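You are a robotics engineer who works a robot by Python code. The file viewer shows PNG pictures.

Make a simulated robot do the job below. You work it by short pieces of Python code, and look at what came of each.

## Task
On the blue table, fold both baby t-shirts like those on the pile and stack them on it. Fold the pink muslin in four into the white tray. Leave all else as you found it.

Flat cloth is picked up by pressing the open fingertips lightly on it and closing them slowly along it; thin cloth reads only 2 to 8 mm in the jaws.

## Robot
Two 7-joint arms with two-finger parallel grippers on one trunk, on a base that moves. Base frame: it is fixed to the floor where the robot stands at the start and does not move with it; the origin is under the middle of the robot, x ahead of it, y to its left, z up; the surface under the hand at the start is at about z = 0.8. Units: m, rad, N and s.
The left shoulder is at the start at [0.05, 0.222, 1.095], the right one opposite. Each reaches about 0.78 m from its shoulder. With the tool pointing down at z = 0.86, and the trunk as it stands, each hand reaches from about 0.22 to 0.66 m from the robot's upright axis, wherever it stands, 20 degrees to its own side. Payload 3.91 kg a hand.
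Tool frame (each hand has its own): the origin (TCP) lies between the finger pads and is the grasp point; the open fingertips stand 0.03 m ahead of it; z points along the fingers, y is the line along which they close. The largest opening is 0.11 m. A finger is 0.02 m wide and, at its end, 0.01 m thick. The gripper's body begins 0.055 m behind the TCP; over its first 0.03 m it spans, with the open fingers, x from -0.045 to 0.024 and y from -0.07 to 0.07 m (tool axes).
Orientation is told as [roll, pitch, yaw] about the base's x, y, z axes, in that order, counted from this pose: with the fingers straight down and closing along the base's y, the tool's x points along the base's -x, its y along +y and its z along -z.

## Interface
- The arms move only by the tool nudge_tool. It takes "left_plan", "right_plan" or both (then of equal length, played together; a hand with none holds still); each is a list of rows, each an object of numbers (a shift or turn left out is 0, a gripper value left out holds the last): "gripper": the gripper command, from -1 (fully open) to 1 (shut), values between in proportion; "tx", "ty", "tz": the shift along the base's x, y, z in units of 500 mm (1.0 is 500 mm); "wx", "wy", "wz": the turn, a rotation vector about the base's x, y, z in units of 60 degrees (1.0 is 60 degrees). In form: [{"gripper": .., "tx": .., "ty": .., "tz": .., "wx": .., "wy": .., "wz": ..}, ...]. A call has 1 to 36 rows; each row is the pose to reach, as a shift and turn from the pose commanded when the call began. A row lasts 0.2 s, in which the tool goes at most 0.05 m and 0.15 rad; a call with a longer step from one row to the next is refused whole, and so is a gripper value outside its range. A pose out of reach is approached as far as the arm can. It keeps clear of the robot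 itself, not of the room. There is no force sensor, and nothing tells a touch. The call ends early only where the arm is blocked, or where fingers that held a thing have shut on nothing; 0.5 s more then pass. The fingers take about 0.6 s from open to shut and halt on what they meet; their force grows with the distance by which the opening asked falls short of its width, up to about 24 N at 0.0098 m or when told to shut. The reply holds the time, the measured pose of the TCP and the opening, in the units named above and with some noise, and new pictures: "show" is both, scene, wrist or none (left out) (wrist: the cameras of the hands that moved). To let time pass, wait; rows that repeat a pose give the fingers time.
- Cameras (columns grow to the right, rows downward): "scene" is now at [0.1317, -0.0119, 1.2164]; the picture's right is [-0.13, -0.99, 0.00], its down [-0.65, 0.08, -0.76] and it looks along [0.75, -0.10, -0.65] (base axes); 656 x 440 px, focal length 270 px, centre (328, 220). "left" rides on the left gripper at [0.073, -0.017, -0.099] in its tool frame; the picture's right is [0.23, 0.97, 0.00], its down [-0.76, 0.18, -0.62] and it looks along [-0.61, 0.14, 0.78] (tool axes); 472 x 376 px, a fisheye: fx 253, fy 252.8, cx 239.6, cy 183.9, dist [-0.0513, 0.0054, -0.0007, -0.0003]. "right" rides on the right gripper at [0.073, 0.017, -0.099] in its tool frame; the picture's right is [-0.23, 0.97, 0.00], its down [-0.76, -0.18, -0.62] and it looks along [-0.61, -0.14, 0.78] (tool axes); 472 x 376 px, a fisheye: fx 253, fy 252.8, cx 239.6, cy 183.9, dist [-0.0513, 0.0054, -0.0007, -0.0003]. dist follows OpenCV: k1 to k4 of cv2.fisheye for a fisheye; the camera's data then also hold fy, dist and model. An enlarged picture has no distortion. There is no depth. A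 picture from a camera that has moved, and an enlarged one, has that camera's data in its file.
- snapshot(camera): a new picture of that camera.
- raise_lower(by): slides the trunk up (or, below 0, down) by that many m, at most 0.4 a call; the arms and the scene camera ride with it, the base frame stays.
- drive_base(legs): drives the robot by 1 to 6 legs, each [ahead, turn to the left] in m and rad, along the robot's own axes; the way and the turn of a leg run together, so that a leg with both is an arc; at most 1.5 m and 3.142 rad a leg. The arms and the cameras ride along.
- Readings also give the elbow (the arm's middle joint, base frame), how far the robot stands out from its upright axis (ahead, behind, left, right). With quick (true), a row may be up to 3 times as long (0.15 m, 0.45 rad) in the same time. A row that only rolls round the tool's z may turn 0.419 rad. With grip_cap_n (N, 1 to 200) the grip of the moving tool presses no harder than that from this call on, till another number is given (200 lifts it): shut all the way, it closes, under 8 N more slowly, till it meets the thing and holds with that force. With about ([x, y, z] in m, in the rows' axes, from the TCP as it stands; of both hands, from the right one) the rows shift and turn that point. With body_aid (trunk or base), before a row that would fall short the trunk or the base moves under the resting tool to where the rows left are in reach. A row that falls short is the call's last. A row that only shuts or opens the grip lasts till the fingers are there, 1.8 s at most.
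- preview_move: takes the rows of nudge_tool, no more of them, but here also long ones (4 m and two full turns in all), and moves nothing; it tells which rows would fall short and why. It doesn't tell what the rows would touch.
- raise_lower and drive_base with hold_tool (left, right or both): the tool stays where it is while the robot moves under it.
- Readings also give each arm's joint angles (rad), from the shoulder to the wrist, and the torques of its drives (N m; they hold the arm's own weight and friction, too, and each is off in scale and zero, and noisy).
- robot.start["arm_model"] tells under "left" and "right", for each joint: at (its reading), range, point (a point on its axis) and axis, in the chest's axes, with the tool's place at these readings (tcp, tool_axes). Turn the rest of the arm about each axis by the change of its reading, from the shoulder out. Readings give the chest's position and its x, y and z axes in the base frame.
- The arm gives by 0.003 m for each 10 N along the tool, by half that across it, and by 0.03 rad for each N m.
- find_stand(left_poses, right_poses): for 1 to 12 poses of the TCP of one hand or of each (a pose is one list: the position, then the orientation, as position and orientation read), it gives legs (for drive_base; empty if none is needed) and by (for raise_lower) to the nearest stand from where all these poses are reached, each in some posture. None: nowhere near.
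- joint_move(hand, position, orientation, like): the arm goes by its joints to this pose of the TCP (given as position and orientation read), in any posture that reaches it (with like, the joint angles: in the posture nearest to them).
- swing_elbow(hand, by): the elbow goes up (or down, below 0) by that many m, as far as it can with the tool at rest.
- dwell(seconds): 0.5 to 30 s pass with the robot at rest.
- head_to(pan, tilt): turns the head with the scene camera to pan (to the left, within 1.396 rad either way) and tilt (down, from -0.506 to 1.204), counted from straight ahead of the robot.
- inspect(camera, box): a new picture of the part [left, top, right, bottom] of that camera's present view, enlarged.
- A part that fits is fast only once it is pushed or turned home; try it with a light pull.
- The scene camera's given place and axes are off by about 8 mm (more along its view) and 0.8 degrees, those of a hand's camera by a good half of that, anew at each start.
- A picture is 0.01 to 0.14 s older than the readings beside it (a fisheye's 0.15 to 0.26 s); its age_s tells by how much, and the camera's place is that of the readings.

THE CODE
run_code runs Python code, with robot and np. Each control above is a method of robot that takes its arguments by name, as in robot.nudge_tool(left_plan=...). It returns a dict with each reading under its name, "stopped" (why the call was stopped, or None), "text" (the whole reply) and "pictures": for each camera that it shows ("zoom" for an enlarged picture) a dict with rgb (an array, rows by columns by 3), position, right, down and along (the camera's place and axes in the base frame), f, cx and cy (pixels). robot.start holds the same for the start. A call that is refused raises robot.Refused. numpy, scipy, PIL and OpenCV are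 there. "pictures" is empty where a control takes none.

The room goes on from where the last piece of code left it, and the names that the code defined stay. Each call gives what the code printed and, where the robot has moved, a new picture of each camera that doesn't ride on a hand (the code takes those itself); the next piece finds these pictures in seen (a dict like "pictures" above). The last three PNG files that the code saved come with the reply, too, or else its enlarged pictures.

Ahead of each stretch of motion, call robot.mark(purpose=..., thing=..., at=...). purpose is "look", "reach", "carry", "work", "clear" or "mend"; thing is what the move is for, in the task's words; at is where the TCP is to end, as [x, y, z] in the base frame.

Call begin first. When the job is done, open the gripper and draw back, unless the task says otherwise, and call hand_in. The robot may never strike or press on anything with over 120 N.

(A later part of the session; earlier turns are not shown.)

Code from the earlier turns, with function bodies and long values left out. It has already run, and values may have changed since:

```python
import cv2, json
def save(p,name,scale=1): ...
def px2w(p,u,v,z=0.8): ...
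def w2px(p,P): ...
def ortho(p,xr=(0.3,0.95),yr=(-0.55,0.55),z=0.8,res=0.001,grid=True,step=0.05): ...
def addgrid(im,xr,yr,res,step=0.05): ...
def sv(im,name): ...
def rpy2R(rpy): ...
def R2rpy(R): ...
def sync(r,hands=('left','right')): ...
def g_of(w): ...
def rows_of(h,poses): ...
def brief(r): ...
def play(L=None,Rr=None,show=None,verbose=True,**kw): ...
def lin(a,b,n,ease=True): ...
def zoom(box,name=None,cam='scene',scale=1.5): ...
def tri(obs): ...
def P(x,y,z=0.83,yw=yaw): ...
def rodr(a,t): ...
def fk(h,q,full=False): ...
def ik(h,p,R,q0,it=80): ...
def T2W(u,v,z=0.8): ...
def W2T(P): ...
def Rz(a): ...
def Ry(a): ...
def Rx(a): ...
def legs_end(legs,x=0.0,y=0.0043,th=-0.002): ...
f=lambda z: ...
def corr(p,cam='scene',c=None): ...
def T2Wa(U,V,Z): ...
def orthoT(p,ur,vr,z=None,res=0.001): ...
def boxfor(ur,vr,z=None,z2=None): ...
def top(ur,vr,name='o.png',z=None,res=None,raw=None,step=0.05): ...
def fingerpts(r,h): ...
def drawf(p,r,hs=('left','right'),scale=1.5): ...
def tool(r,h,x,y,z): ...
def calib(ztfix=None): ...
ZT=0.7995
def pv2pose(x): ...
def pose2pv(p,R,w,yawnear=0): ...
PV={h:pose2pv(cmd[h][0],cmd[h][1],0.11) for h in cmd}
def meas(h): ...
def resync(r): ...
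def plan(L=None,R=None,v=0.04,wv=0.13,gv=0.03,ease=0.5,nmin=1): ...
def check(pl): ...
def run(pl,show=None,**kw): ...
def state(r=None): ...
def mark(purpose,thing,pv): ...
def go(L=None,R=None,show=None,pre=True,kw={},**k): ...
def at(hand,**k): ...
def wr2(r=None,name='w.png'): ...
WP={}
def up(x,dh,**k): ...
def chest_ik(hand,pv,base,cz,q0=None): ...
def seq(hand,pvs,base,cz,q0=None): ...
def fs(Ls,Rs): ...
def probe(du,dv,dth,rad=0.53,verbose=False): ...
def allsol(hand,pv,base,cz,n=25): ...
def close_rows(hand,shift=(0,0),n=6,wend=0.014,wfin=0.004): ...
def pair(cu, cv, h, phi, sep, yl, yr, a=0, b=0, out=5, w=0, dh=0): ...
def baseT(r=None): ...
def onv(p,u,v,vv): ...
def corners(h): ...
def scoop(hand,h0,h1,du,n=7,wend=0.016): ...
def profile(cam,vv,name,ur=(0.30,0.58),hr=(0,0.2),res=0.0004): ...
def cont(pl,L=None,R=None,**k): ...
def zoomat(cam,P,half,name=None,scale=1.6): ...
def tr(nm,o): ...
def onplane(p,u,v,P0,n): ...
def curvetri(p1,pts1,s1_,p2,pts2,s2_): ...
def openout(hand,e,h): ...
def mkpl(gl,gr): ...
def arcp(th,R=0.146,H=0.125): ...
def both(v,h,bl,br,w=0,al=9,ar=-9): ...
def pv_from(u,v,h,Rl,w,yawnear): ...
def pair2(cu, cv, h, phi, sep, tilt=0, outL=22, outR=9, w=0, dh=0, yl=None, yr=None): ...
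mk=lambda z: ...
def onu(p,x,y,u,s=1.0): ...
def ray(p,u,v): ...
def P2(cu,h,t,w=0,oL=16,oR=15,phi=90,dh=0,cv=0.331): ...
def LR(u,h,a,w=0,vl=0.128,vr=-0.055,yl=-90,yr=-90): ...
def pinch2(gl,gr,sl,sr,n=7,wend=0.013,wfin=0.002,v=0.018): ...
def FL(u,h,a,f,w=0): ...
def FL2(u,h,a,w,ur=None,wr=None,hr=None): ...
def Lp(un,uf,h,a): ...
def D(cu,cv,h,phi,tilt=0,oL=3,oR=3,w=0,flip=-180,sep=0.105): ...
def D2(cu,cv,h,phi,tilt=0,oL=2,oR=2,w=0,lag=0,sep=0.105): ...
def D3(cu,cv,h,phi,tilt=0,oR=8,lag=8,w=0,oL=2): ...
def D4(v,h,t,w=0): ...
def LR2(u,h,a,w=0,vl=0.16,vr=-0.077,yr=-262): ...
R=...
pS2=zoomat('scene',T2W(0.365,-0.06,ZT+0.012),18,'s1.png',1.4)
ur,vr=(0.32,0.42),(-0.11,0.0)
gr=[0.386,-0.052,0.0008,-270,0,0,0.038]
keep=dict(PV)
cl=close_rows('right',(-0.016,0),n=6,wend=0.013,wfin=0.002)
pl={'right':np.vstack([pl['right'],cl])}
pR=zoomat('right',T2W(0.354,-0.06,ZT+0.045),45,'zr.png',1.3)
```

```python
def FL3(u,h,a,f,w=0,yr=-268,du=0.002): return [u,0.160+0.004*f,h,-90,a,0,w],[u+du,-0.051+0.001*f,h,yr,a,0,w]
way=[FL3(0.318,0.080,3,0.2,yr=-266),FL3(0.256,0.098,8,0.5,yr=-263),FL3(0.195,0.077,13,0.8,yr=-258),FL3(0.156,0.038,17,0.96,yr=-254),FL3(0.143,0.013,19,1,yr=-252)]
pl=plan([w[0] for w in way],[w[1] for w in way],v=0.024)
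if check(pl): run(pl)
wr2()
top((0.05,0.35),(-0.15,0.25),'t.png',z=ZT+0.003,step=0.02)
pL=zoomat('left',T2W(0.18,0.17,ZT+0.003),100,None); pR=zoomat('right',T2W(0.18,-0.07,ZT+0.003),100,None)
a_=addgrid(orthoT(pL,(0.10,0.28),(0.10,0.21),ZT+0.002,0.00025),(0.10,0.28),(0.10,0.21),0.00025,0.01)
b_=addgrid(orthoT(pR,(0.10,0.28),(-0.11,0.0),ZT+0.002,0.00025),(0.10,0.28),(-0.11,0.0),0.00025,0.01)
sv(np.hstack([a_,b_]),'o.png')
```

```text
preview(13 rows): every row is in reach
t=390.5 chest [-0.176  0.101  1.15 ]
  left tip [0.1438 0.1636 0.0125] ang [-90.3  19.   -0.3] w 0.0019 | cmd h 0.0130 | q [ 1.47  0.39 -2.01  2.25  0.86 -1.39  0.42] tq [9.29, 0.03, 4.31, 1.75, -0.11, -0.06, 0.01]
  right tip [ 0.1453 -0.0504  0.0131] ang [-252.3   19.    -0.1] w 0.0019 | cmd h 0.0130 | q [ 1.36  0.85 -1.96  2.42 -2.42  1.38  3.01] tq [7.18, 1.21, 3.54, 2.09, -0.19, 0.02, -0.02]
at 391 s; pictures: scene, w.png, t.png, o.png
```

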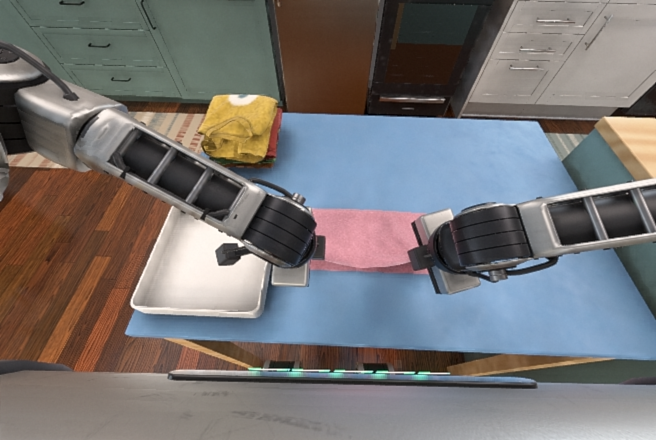

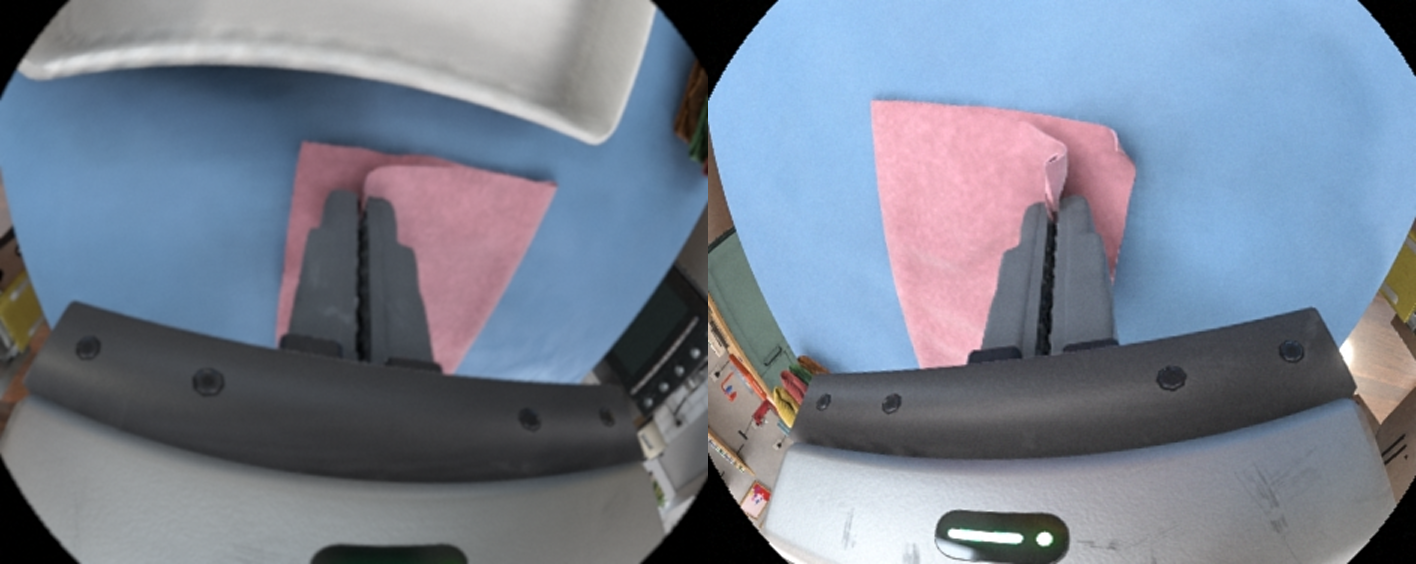

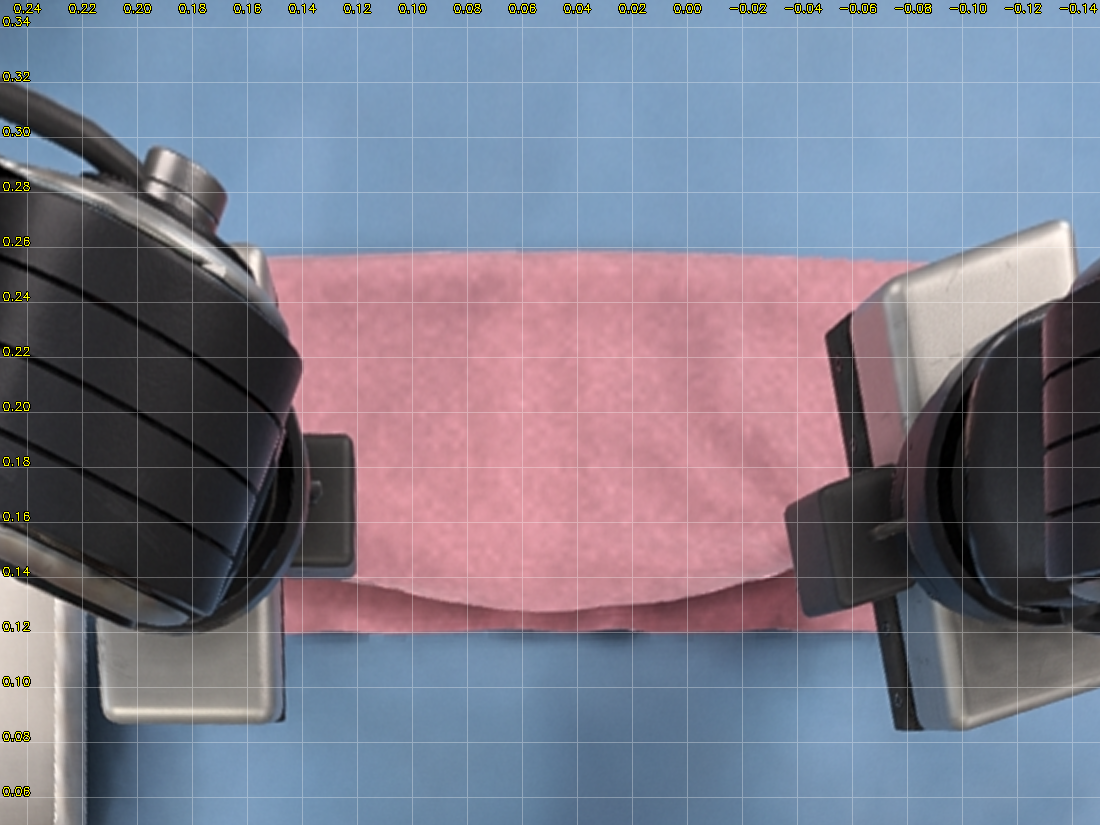

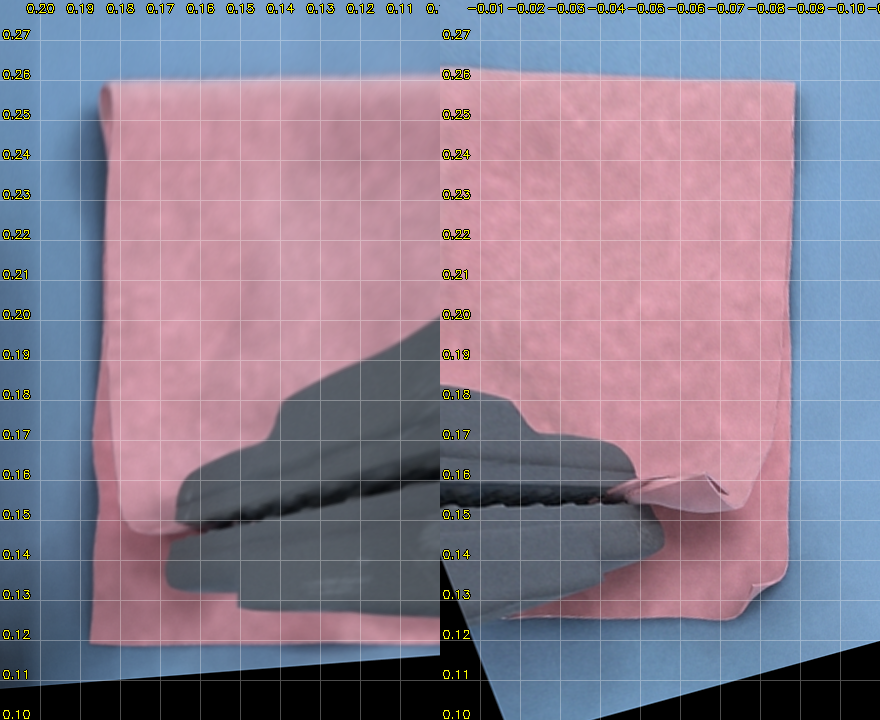

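```python
relL=[[0.142,0.164,0.010,-90,18,0,0],[0.141,0.164,0.010,-90,17,0,0.016],[0.134,0.165,0.009,-90,14,0,0.022],[0.121,0.166,0.008,-90,11,0,0.024],[0.108,0.166,0.008,-89,9,0,0.024],[0.102,0.165,0.018,-86,8,0,0.028]]
relR=[[0.144,-0.052,0.010,-252,18,0,0],[0.143,-0.054,0.010,-252,17,0,0.016],[0.136,-0.061,0.009,-252,14,0,0.022],[0.123,-0.069,0.008,-251,11,0,0.024],[0.110,-0.075,0.008,-250,9,0,0.024],[0.104,-0.077,0.018,-247,8,0,0.028]]
pl={'left':np.array(relL),'right':np.array(relR)}
hl,hr=D2(0.194,0.05,0.055,180,0,2,2,0.056)
pl=cont(pl,[[0.104,0.155,0.05,-70,6,0,0.036],[0.122,0.11,0.062,-30,3,0,0.048],hl],[[0.135,-0.072,0.055,-232,4,0,0.036],[0.235,-0.02,0.064,-198,-1,0,0.048],hr],v=0.035,wv=0.135,ease=0.3)
mark('reach','pink muslin (middle of the half-folded strip)',up(hl,-0.055))
if check(pl): run(pl)
wr2()
pS=top((0.05,0.35),(-0.15,0.25),'t.png',z=ZT+0.002,step=0.02)
ur,vr=(0.09,0.28),(-0.11,0.21)
sv(np.vstack([addgrid(orthoT(WP[h],ur,vr,ZT+0.003,0.0004),ur,vr,0.0004,0.02) for h in ('left','right')]),'o.png')
```

```text
preview(18 rows): every row is in reach
t=394.6 chest [-0.176  0.101  1.147]
  left tip [0.1421 0.0496 0.0552] ang [0.2 2.2 0.2] w 0.0555 | cmd h 0.0550 | q [ 1.37  0.09 -1.64  1.83  1.32 -1.55  1.74] tq [9.72, -1.89, 4.9, 1.7, -0.02, 0.17, 0.09]
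  right tip [0.2462 0.0504 0.0552] ang [-180.2   -2.2   -0.1] w 0.0555 | cmd h 0.0550 | q [ 1.53  0.42 -1.76  1.69 -1.6   1.38  1.3 ] tq [10.2, 1.59, 5.11, 0.74, 0.03, -0.11, 0.05]
at 395 s; pictures: scene, w.png, t.png, o.png
```

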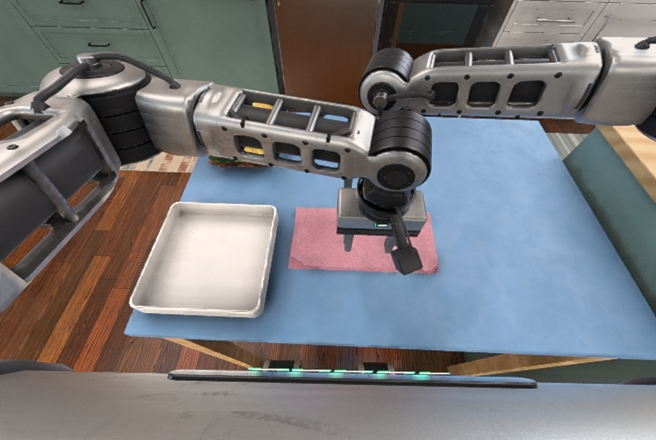

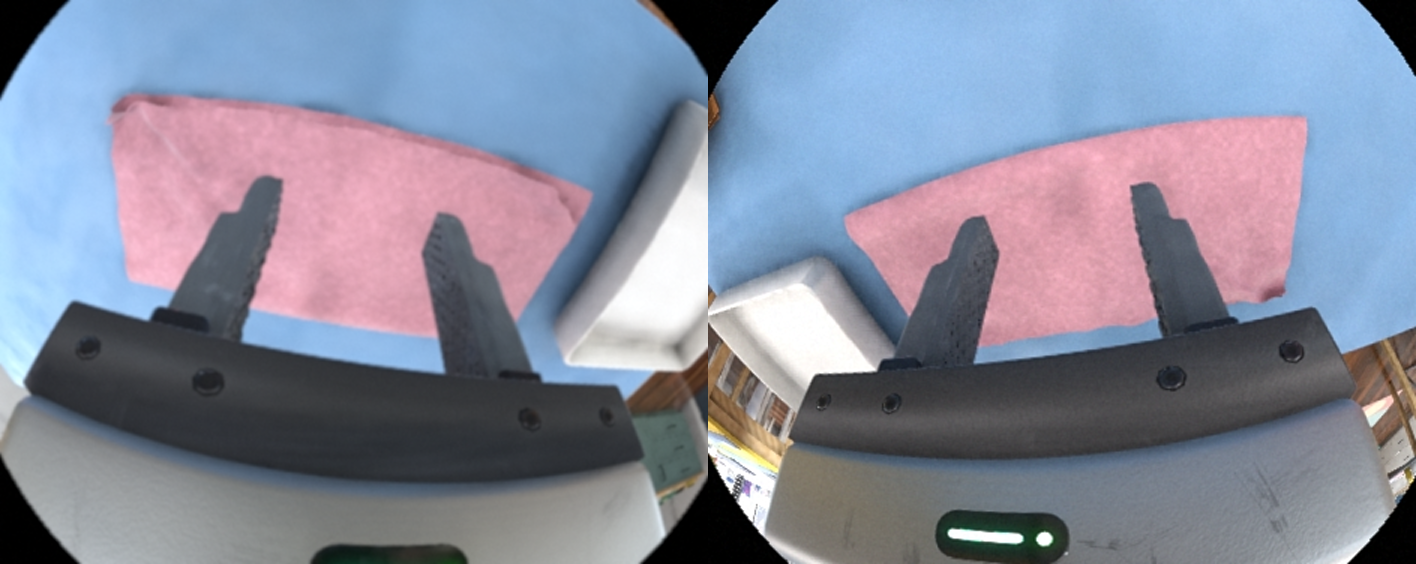

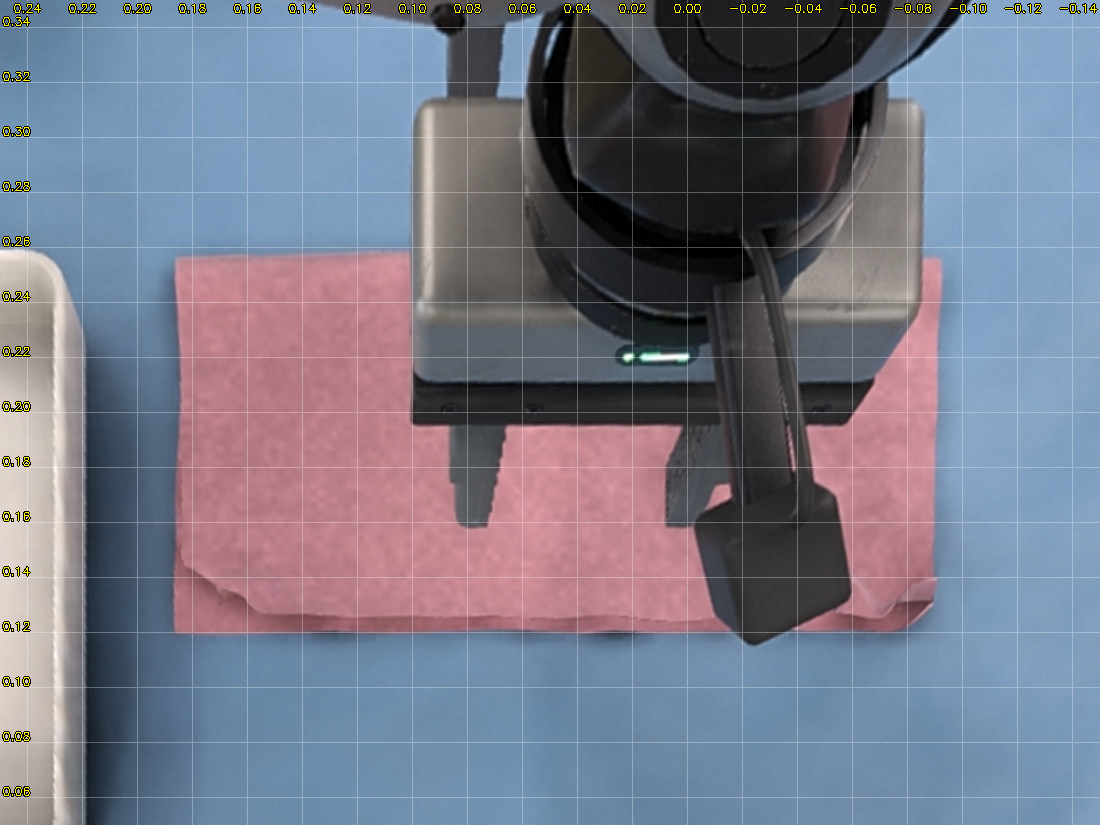

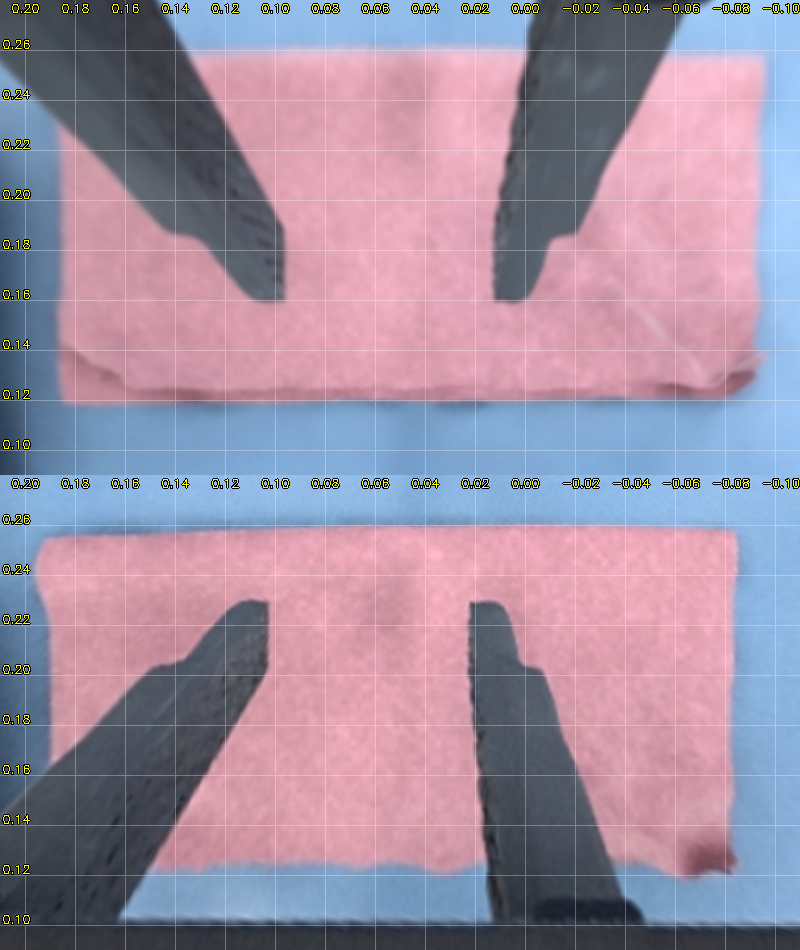

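```python
a_=zoomat('scene',T2W(0.135,0.165,ZT+0.005),14,None); b_=zoomat('scene',T2W(0.132,-0.075,ZT+0.005),14,None)
c_=zoomat('left',T2W(0.135,0.165,ZT+0.005),26,None); d_=zoomat('left',T2W(0.132,-0.075,ZT+0.005),26,None)
f=lambda p,w,h: cv2.resize(p['rgb'].astype(np.uint8),(w,h),interpolation=cv2.INTER_CUBIC)
sv(np.vstack([np.hstack([f(a_,600,402),f(b_,600,402)]),np.hstack([f(c_,600,600),f(d_,600,600)])]),'c.png')
```

```text
at 395 s; pictures: c.png
```

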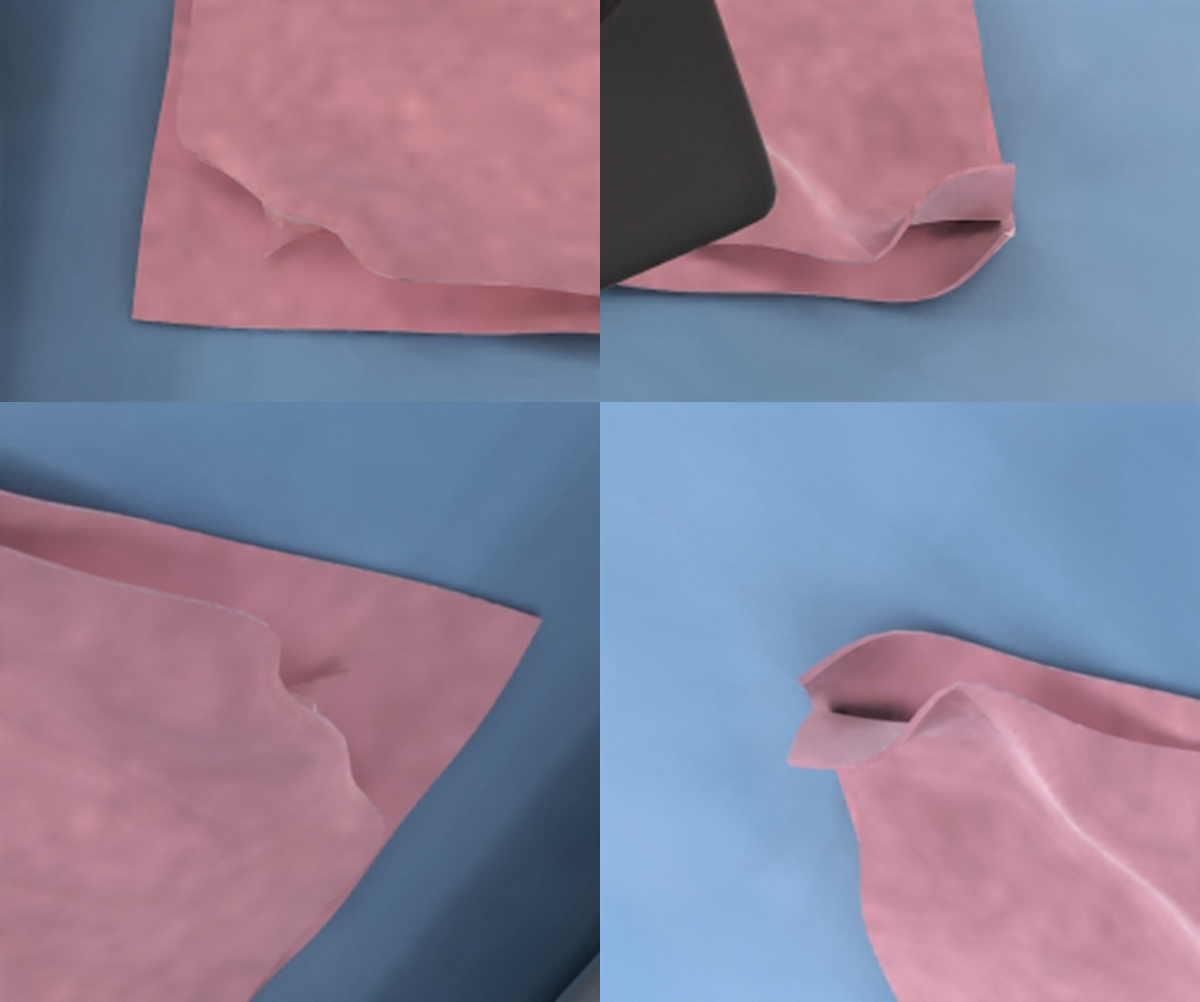

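```python
gl=[0.139,0.048,-0.001,0,0.8,0,0.056]; gr=[0.243,0.049,-0.001,-180,-0.8,0,0.056]
pl=pinch2(gl,gr,(0,0),(0,0),n=10,wend=0.013,wfin=0.003)
if check(pl): run(pl)
wr2()
zoomat('left',T2W(0.132,0.048,ZT+0.01),40,'zl.png',1.5); pS=zoomat('scene',T2W(0.125,0.048,ZT+0.012),16,'s1.png',1.3)
```

```text
preview(16 rows): every row is in reach
t=404.7 chest [-0.176  0.101  1.151]
  left tip [0.1397 0.0472 0.0025] ang [-0.2  1.  -0.1] w 0.0056 | cmd h -0.0010 | q [ 1.27  0.08 -1.73  1.75  1.23 -1.46  1.7 ] tq [7.89, -1.42, 2.82, 1.52, 0.17, 0.09, 0.04]
  right tip [0.2435 0.0492 0.0022] ang [-180.1   -0.9    0.3] w 0.0026 | cmd h -0.0010 | q [ 1.43  0.4  -1.82  1.66 -1.72  1.28  1.31] tq [8.33, 0.82, 3.49, 0.43, -0.06, -0.24, 0.02]
at 405 s; pictures: scene, w.png, zl.png, s1.png
```

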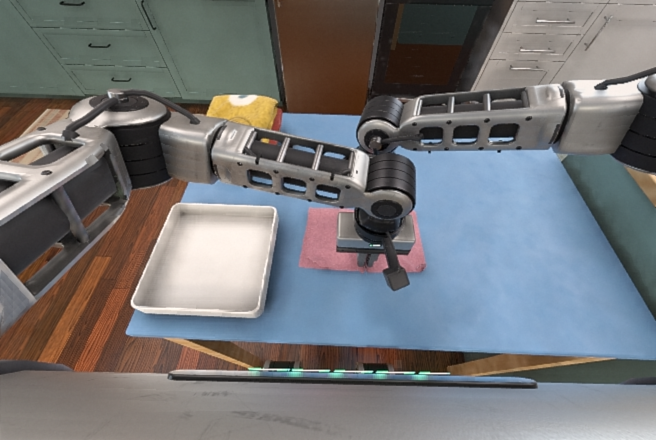

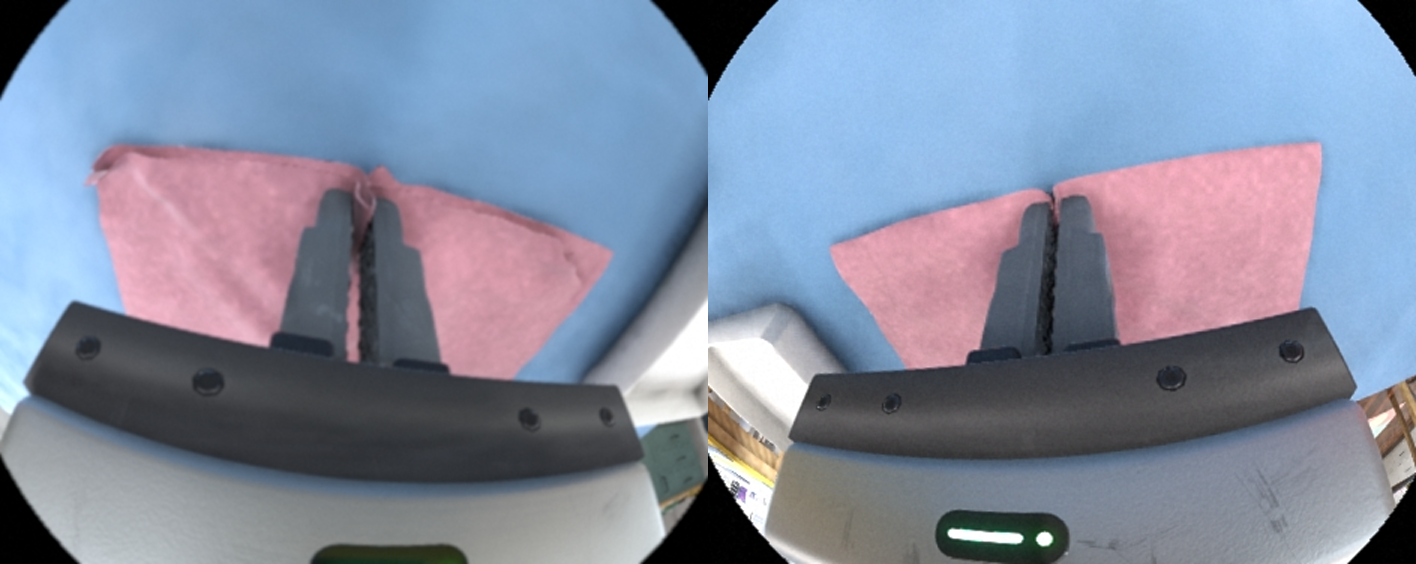

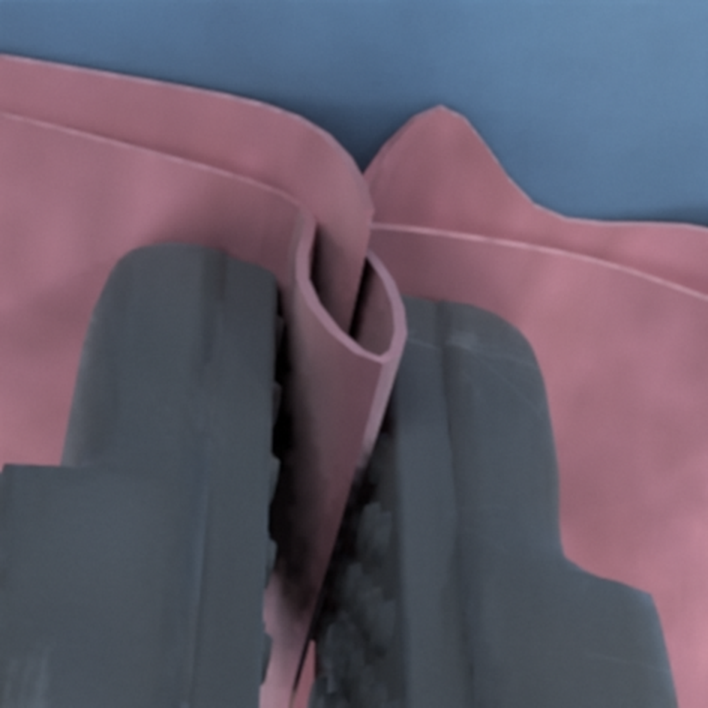

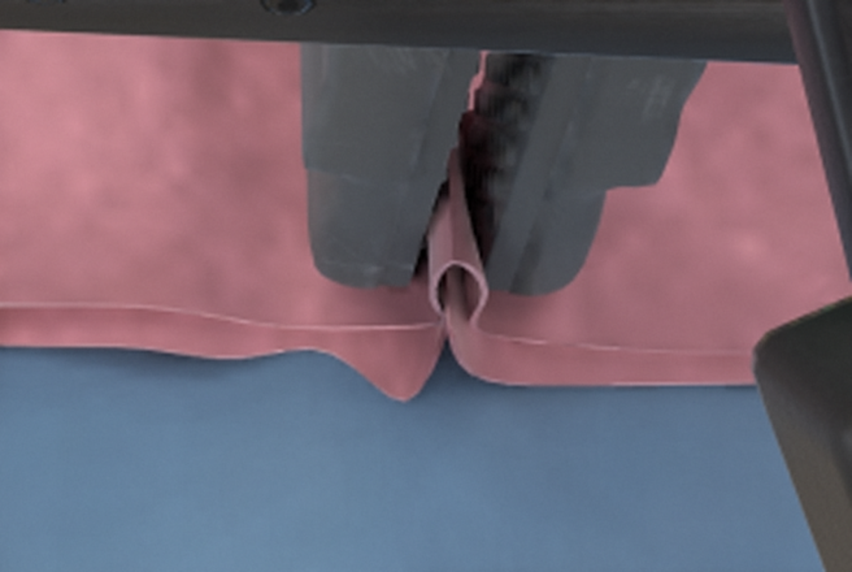

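```python
mark('work','pink muslin (second fold)',[0.139,0.06,0.17,0,0,0,0])
go([at('left',h=0.015),at('left',h=0.06,a=1.5)],[at('right',h=0.015),at('right',h=0.06,a=-1.5)],v=0.016)
wr2()
zoomat('left',T2W(0.128,0.048,ZT+0.06),50,'zl.png',1.5); pS=zoomat('scene',T2W(0.125,0.048,ZT+0.04),34,'s1.png',1.4)
```

```text
preview(5 rows): every row is in reach
t=406.1 chest [-0.176  0.101  1.15 ]
  left tip [0.1399 0.048  0.0603] ang [-0.2  1.5 -0. ] w 0.0026 | cmd h 0.0600 | q [ 1.38  0.08 -1.64  1.83  1.34 -1.55  1.73] tq [10.1, -2.18, 5.34, 1.22, 0.13, 0.13, 0.03]
  right tip [0.2429 0.0488 0.06  ] ang [-180.2   -1.5    0.2] w 0.0026 | cmd h 0.0600 | q [ 1.52  0.43 -1.75  1.72 -1.62  1.39  1.32] tq [10.14, 1.42, 5.22, 0.59, 0.08, 0.0, -0.01]
at 406 s; pictures: scene, w.png, zl.png, s1.png
```

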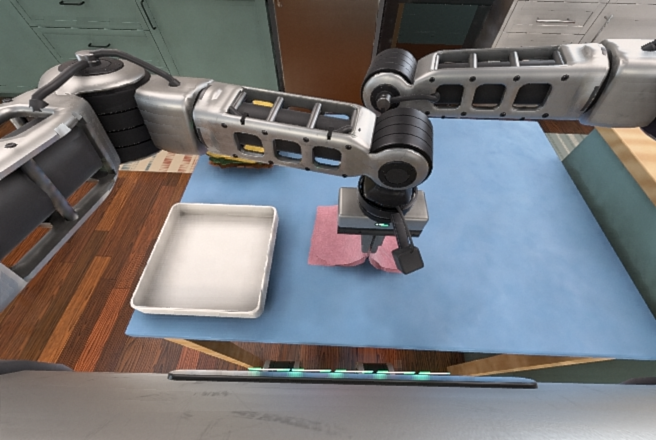

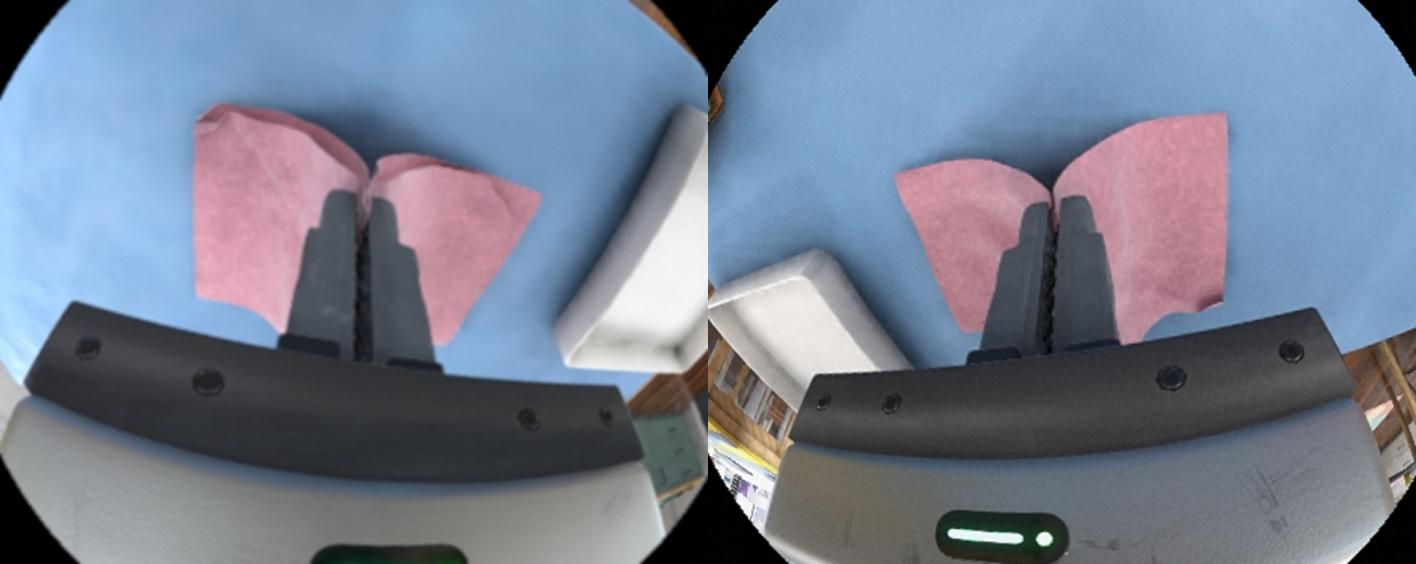

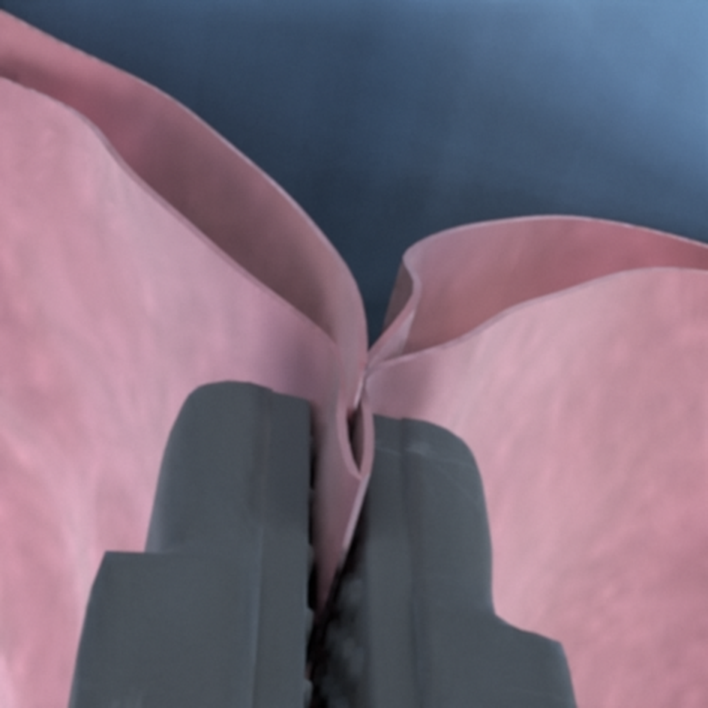

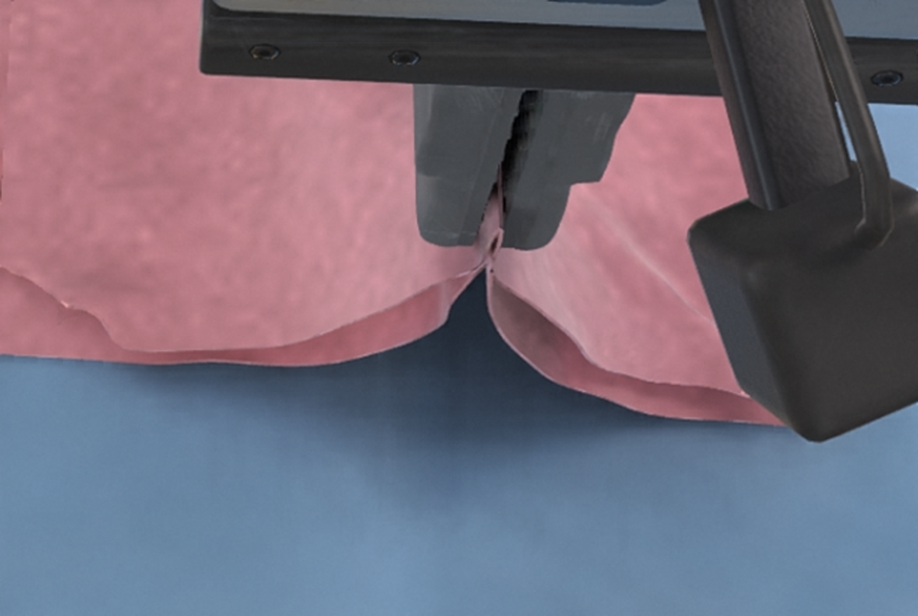

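```python
way=[D3(0.191,0.051,0.105,180,0,2,0),D3(0.191,0.066,0.16,178,0,2,0)]
pl=plan([w[0] for w in way],[w[1] for w in way],v=0.022,wv=0.11)
if check(pl): run(pl)
wr2()
zoomat('left',T2W(0.128,0.066,ZT+0.10),55,'zl.png',1.5); pS=zoomat('scene',T2W(0.125,0.066,ZT+0.09),50,'s1.png',1.4)
```

```text
preview(6 rows): every row is in reach
t=407.6 chest [-0.176  0.101  1.15 ]
  left tip [0.1399 0.0674 0.1605] ang [-2.3  2.1 -0.3] w 0.0026 | cmd h 0.1600 | q [ 1.53  0.14 -1.44  1.92  1.54 -1.71  1.72] tq [10.57, -0.62, 4.75, 0.23, 0.09, 0.03, 0.03]
  right tip [0.2425 0.0641 0.1604] ang [-181.7   -1.9    0.2] w 0.0026 | cmd h 0.1600 | q [ 1.69  0.4  -1.61  1.71 -1.43  1.56  1.36] tq [9.95, 0.67, 5.32, -0.4, 0.05, -0.05, 0.0]
at 408 s; pictures: scene, w.png, zl.png, s1.png
```

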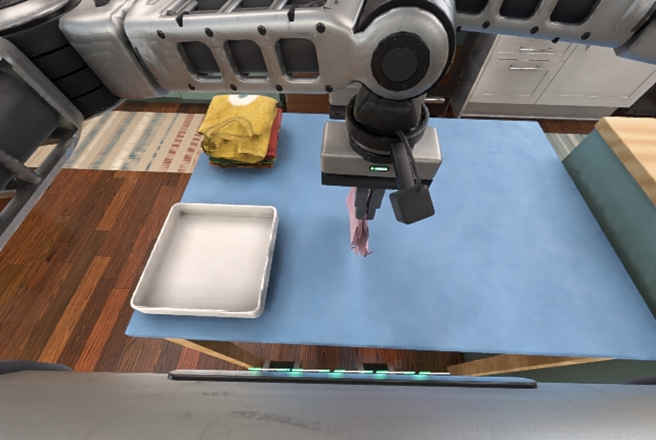

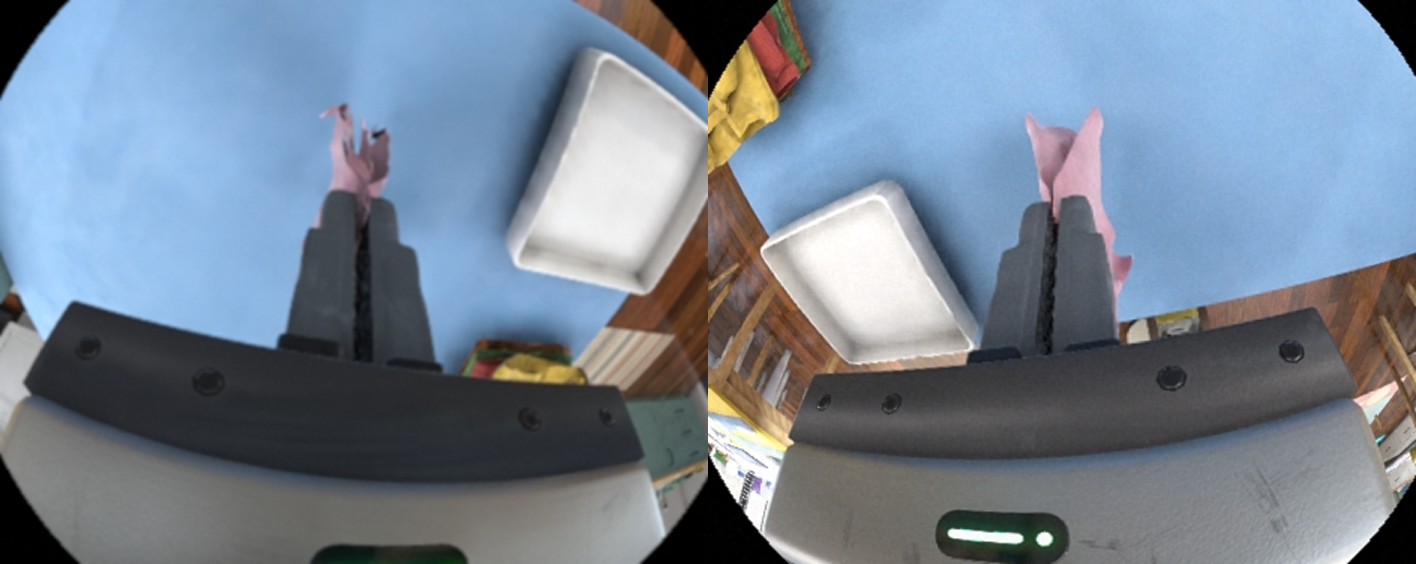

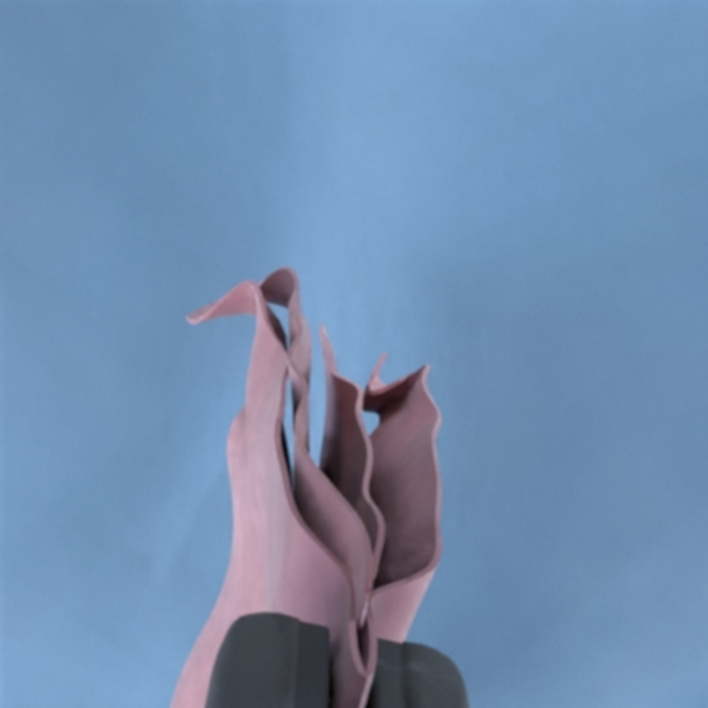

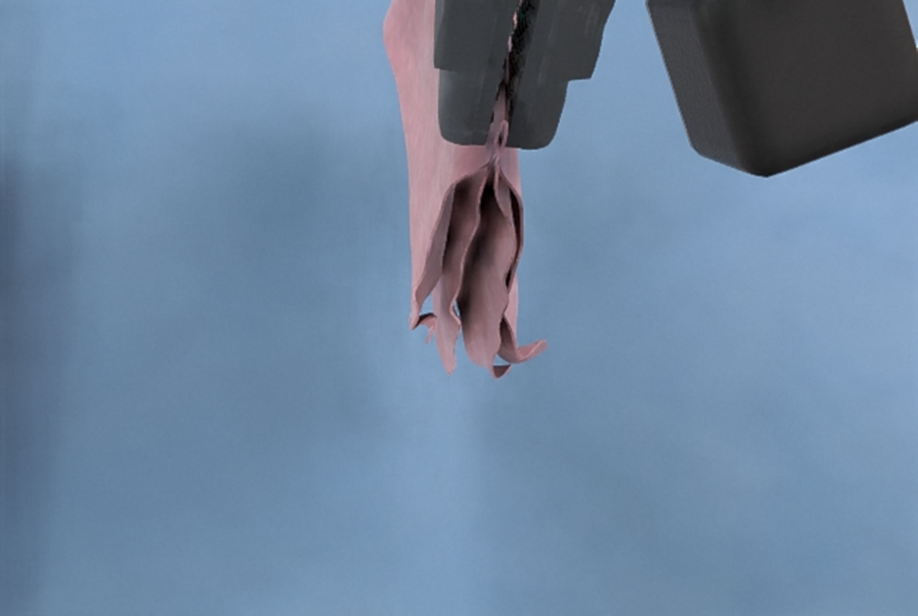

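```python
cvT=0.318
way=[D3(0.18,0.14,0.18,156,0,3,2),D3(0.145,0.24,0.18,120,-6,5,6),D3(0.07,0.31,0.172,93,-22,8,10),D3(0.0,cvT,0.162,90,-36,10,10),D3(-0.022,cvT,0.148,90,-38,10,10)]
fut=[D3(-0.022,cvT,0.122,90,-38,10,10),D3(0.045,cvT,0.10,90,-42,10,10),D3(0.14,cvT,0.058,90,-38,10,10),D3(0.178,cvT,0.016,90,-22,10,10)]
pl=plan([w[0] for w in way],[w[1] for w in way],v=0.026,wv=0.11)
mark('carry','pink muslin folded in four',fut[-1][0])
ok=check(cont(pl,[w[0] for w in fut],[w[1] for w in fut],v=0.03))
if ok and check(pl): run(pl)
wr2()
pS=zoomat('scene',T2W(-0.02,0.315,ZT+0.09),62,'s1.png',1.5)
pL=zoomat('left',T2W(-0.02,0.37,ZT+0.08),72,'zl.png',1.5); pR=zoomat('right',T2W(-0.015,0.28,ZT+0.08),80,'zr.png',1.5)
```

```text
preview(31 rows): every row is in reach
preview(20 rows): every row is in reach
t=412.8 chest [-0.176  0.101  1.15 ]
  left tip [-0.0213  0.3695  0.1479] ang [-89.2 -38.1  -2. ] w 0.0026 | cmd h 0.1480 | q [ 1.19  1.34 -1.29  2.39  2.05 -1.87 -0.44] tq [4.7, 2.29, 3.34, 1.25, 0.63, -0.21, 0.1]
  right tip [-0.0224  0.2661  0.1478] ang [-263.5  -37.3   10.6] w 0.0026 | cmd h 0.1480 | q [ 1.73 -0.17 -1.79  1.69 -0.77  1.03  3.02] tq [8.36, 1.96, 5.36, -0.32, 0.53, -0.04, 0.01]
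at 414 s; pictures: scene, s1.png, zl.png, zr.png
```

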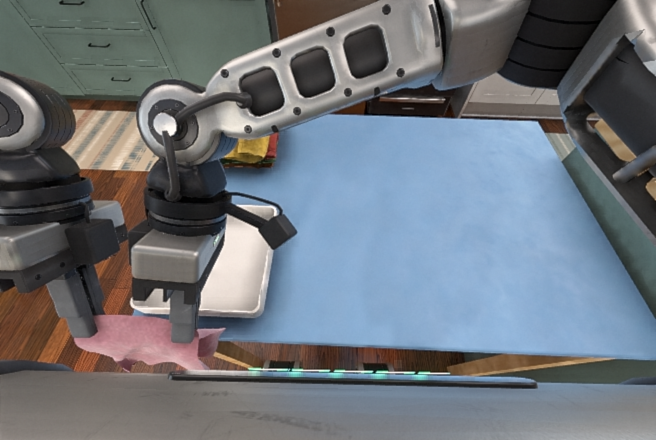

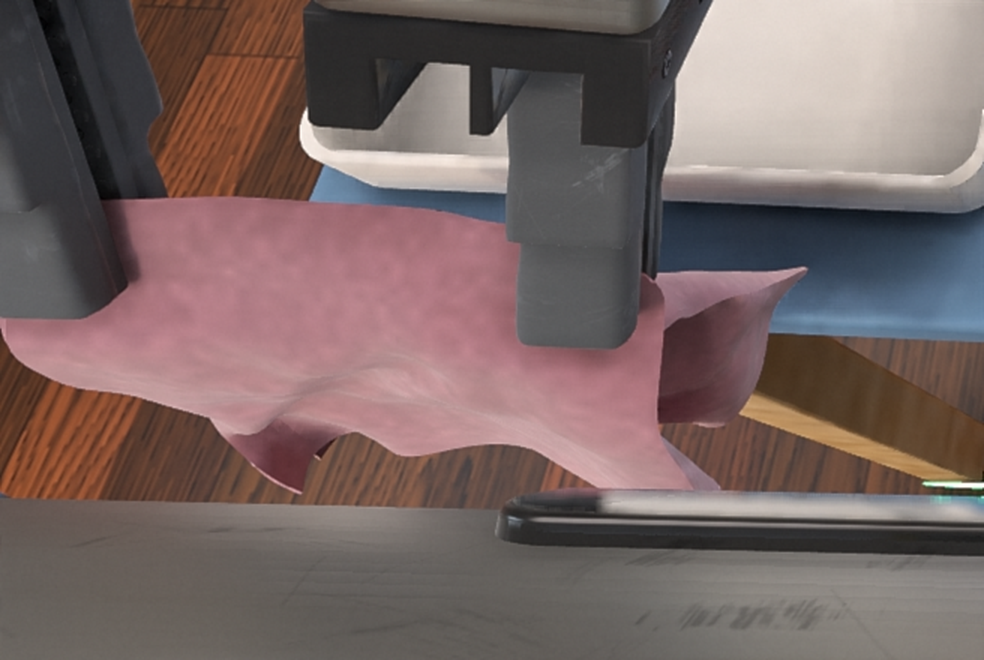

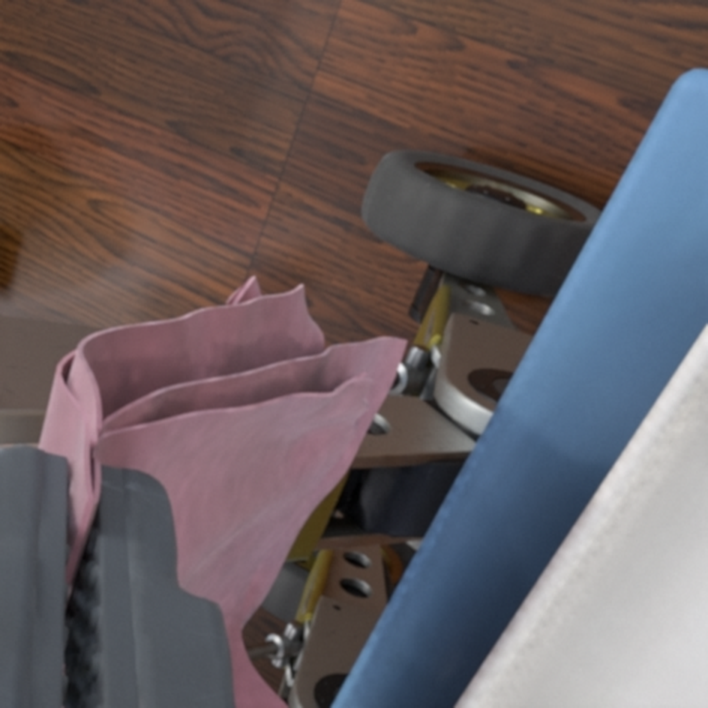

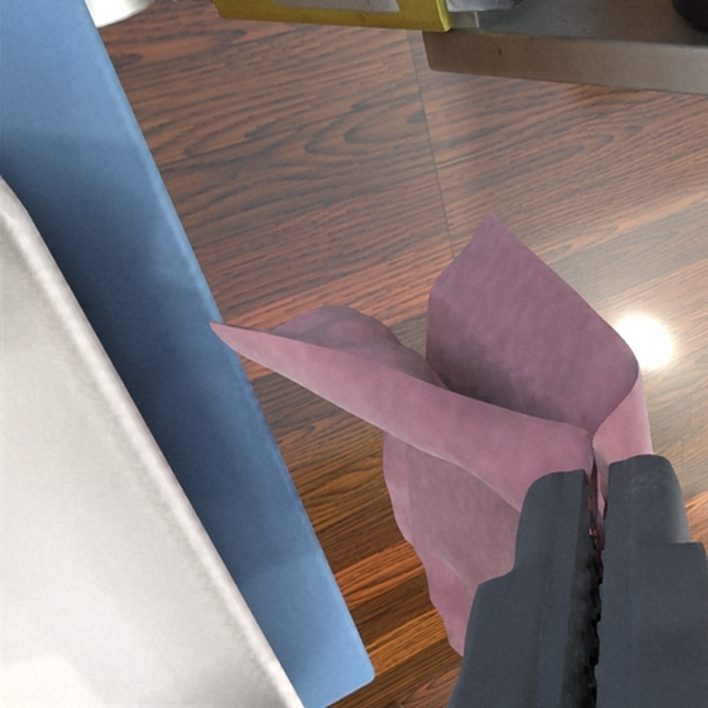

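```python
tr('far-right end',[(pS,806,268,1.5),(pR,211,323,1.5)])
tr('near outer left corner',[(pS,302,492,1.5),(pL,253,278,1.5)])
tr('near inner left corner',[(pS,320,456,1.5),(pL,302,286,1.5)])
way=[D3(-0.020,cvT,0.122,90,-38,10,10),D3(0.0,cvT,0.112,90,-40,10,10),D3(0.045,cvT,0.097,90,-42,10,10),D3(0.09,cvT,0.078,90,-43,10,10)]
pl=plan([w[0] for w in way],[w[1] for w in way],v=0.016,wv=0.11)
if check(pl): run(pl)
wr2()
pS=zoomat('scene',T2W(0.06,0.315,ZT+0.05),62,'s1.png',1.5)
```

```text
far-right end [0.0086 0.2663 0.0288] [array([-1.8, -0.7]), array([-0.6, -2.4])]
near outer left corner [-0.0544  0.377   0.0418] [array([-4. ,  3.9]), array([3.2, 3.4])]
near inner left corner [-0.0453  0.3788  0.0367] [array([-2.1,  2.2]), array([1.8, 1.9])]
preview(11 rows): every row is in reach
t=417.6 chest [-0.176  0.101  1.15 ]
  left tip [0.0899 0.3693 0.0778] ang [-89.1 -42.9  -2.3] w 0.0026 | cmd h 0.0780 | q [ 1.2   1.01 -1.48  1.83  1.9  -1.9  -0.7 ] tq [8.26, 2.42, 4.23, 2.1, 0.56, -0.34, 0.12]
  right tip [0.0899 0.2663 0.0781] ang [-263.8  -42.2   10.9] w 0.0026 | cmd h 0.0780 | q [ 1.52 -0.2  -1.92  1.16 -0.68  1.3   2.58] tq [9.55, 0.95, 4.74, -0.06, 0.56, 0.12, 0.02]
at 418 s; pictures: scene, w.png, s1.png
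```

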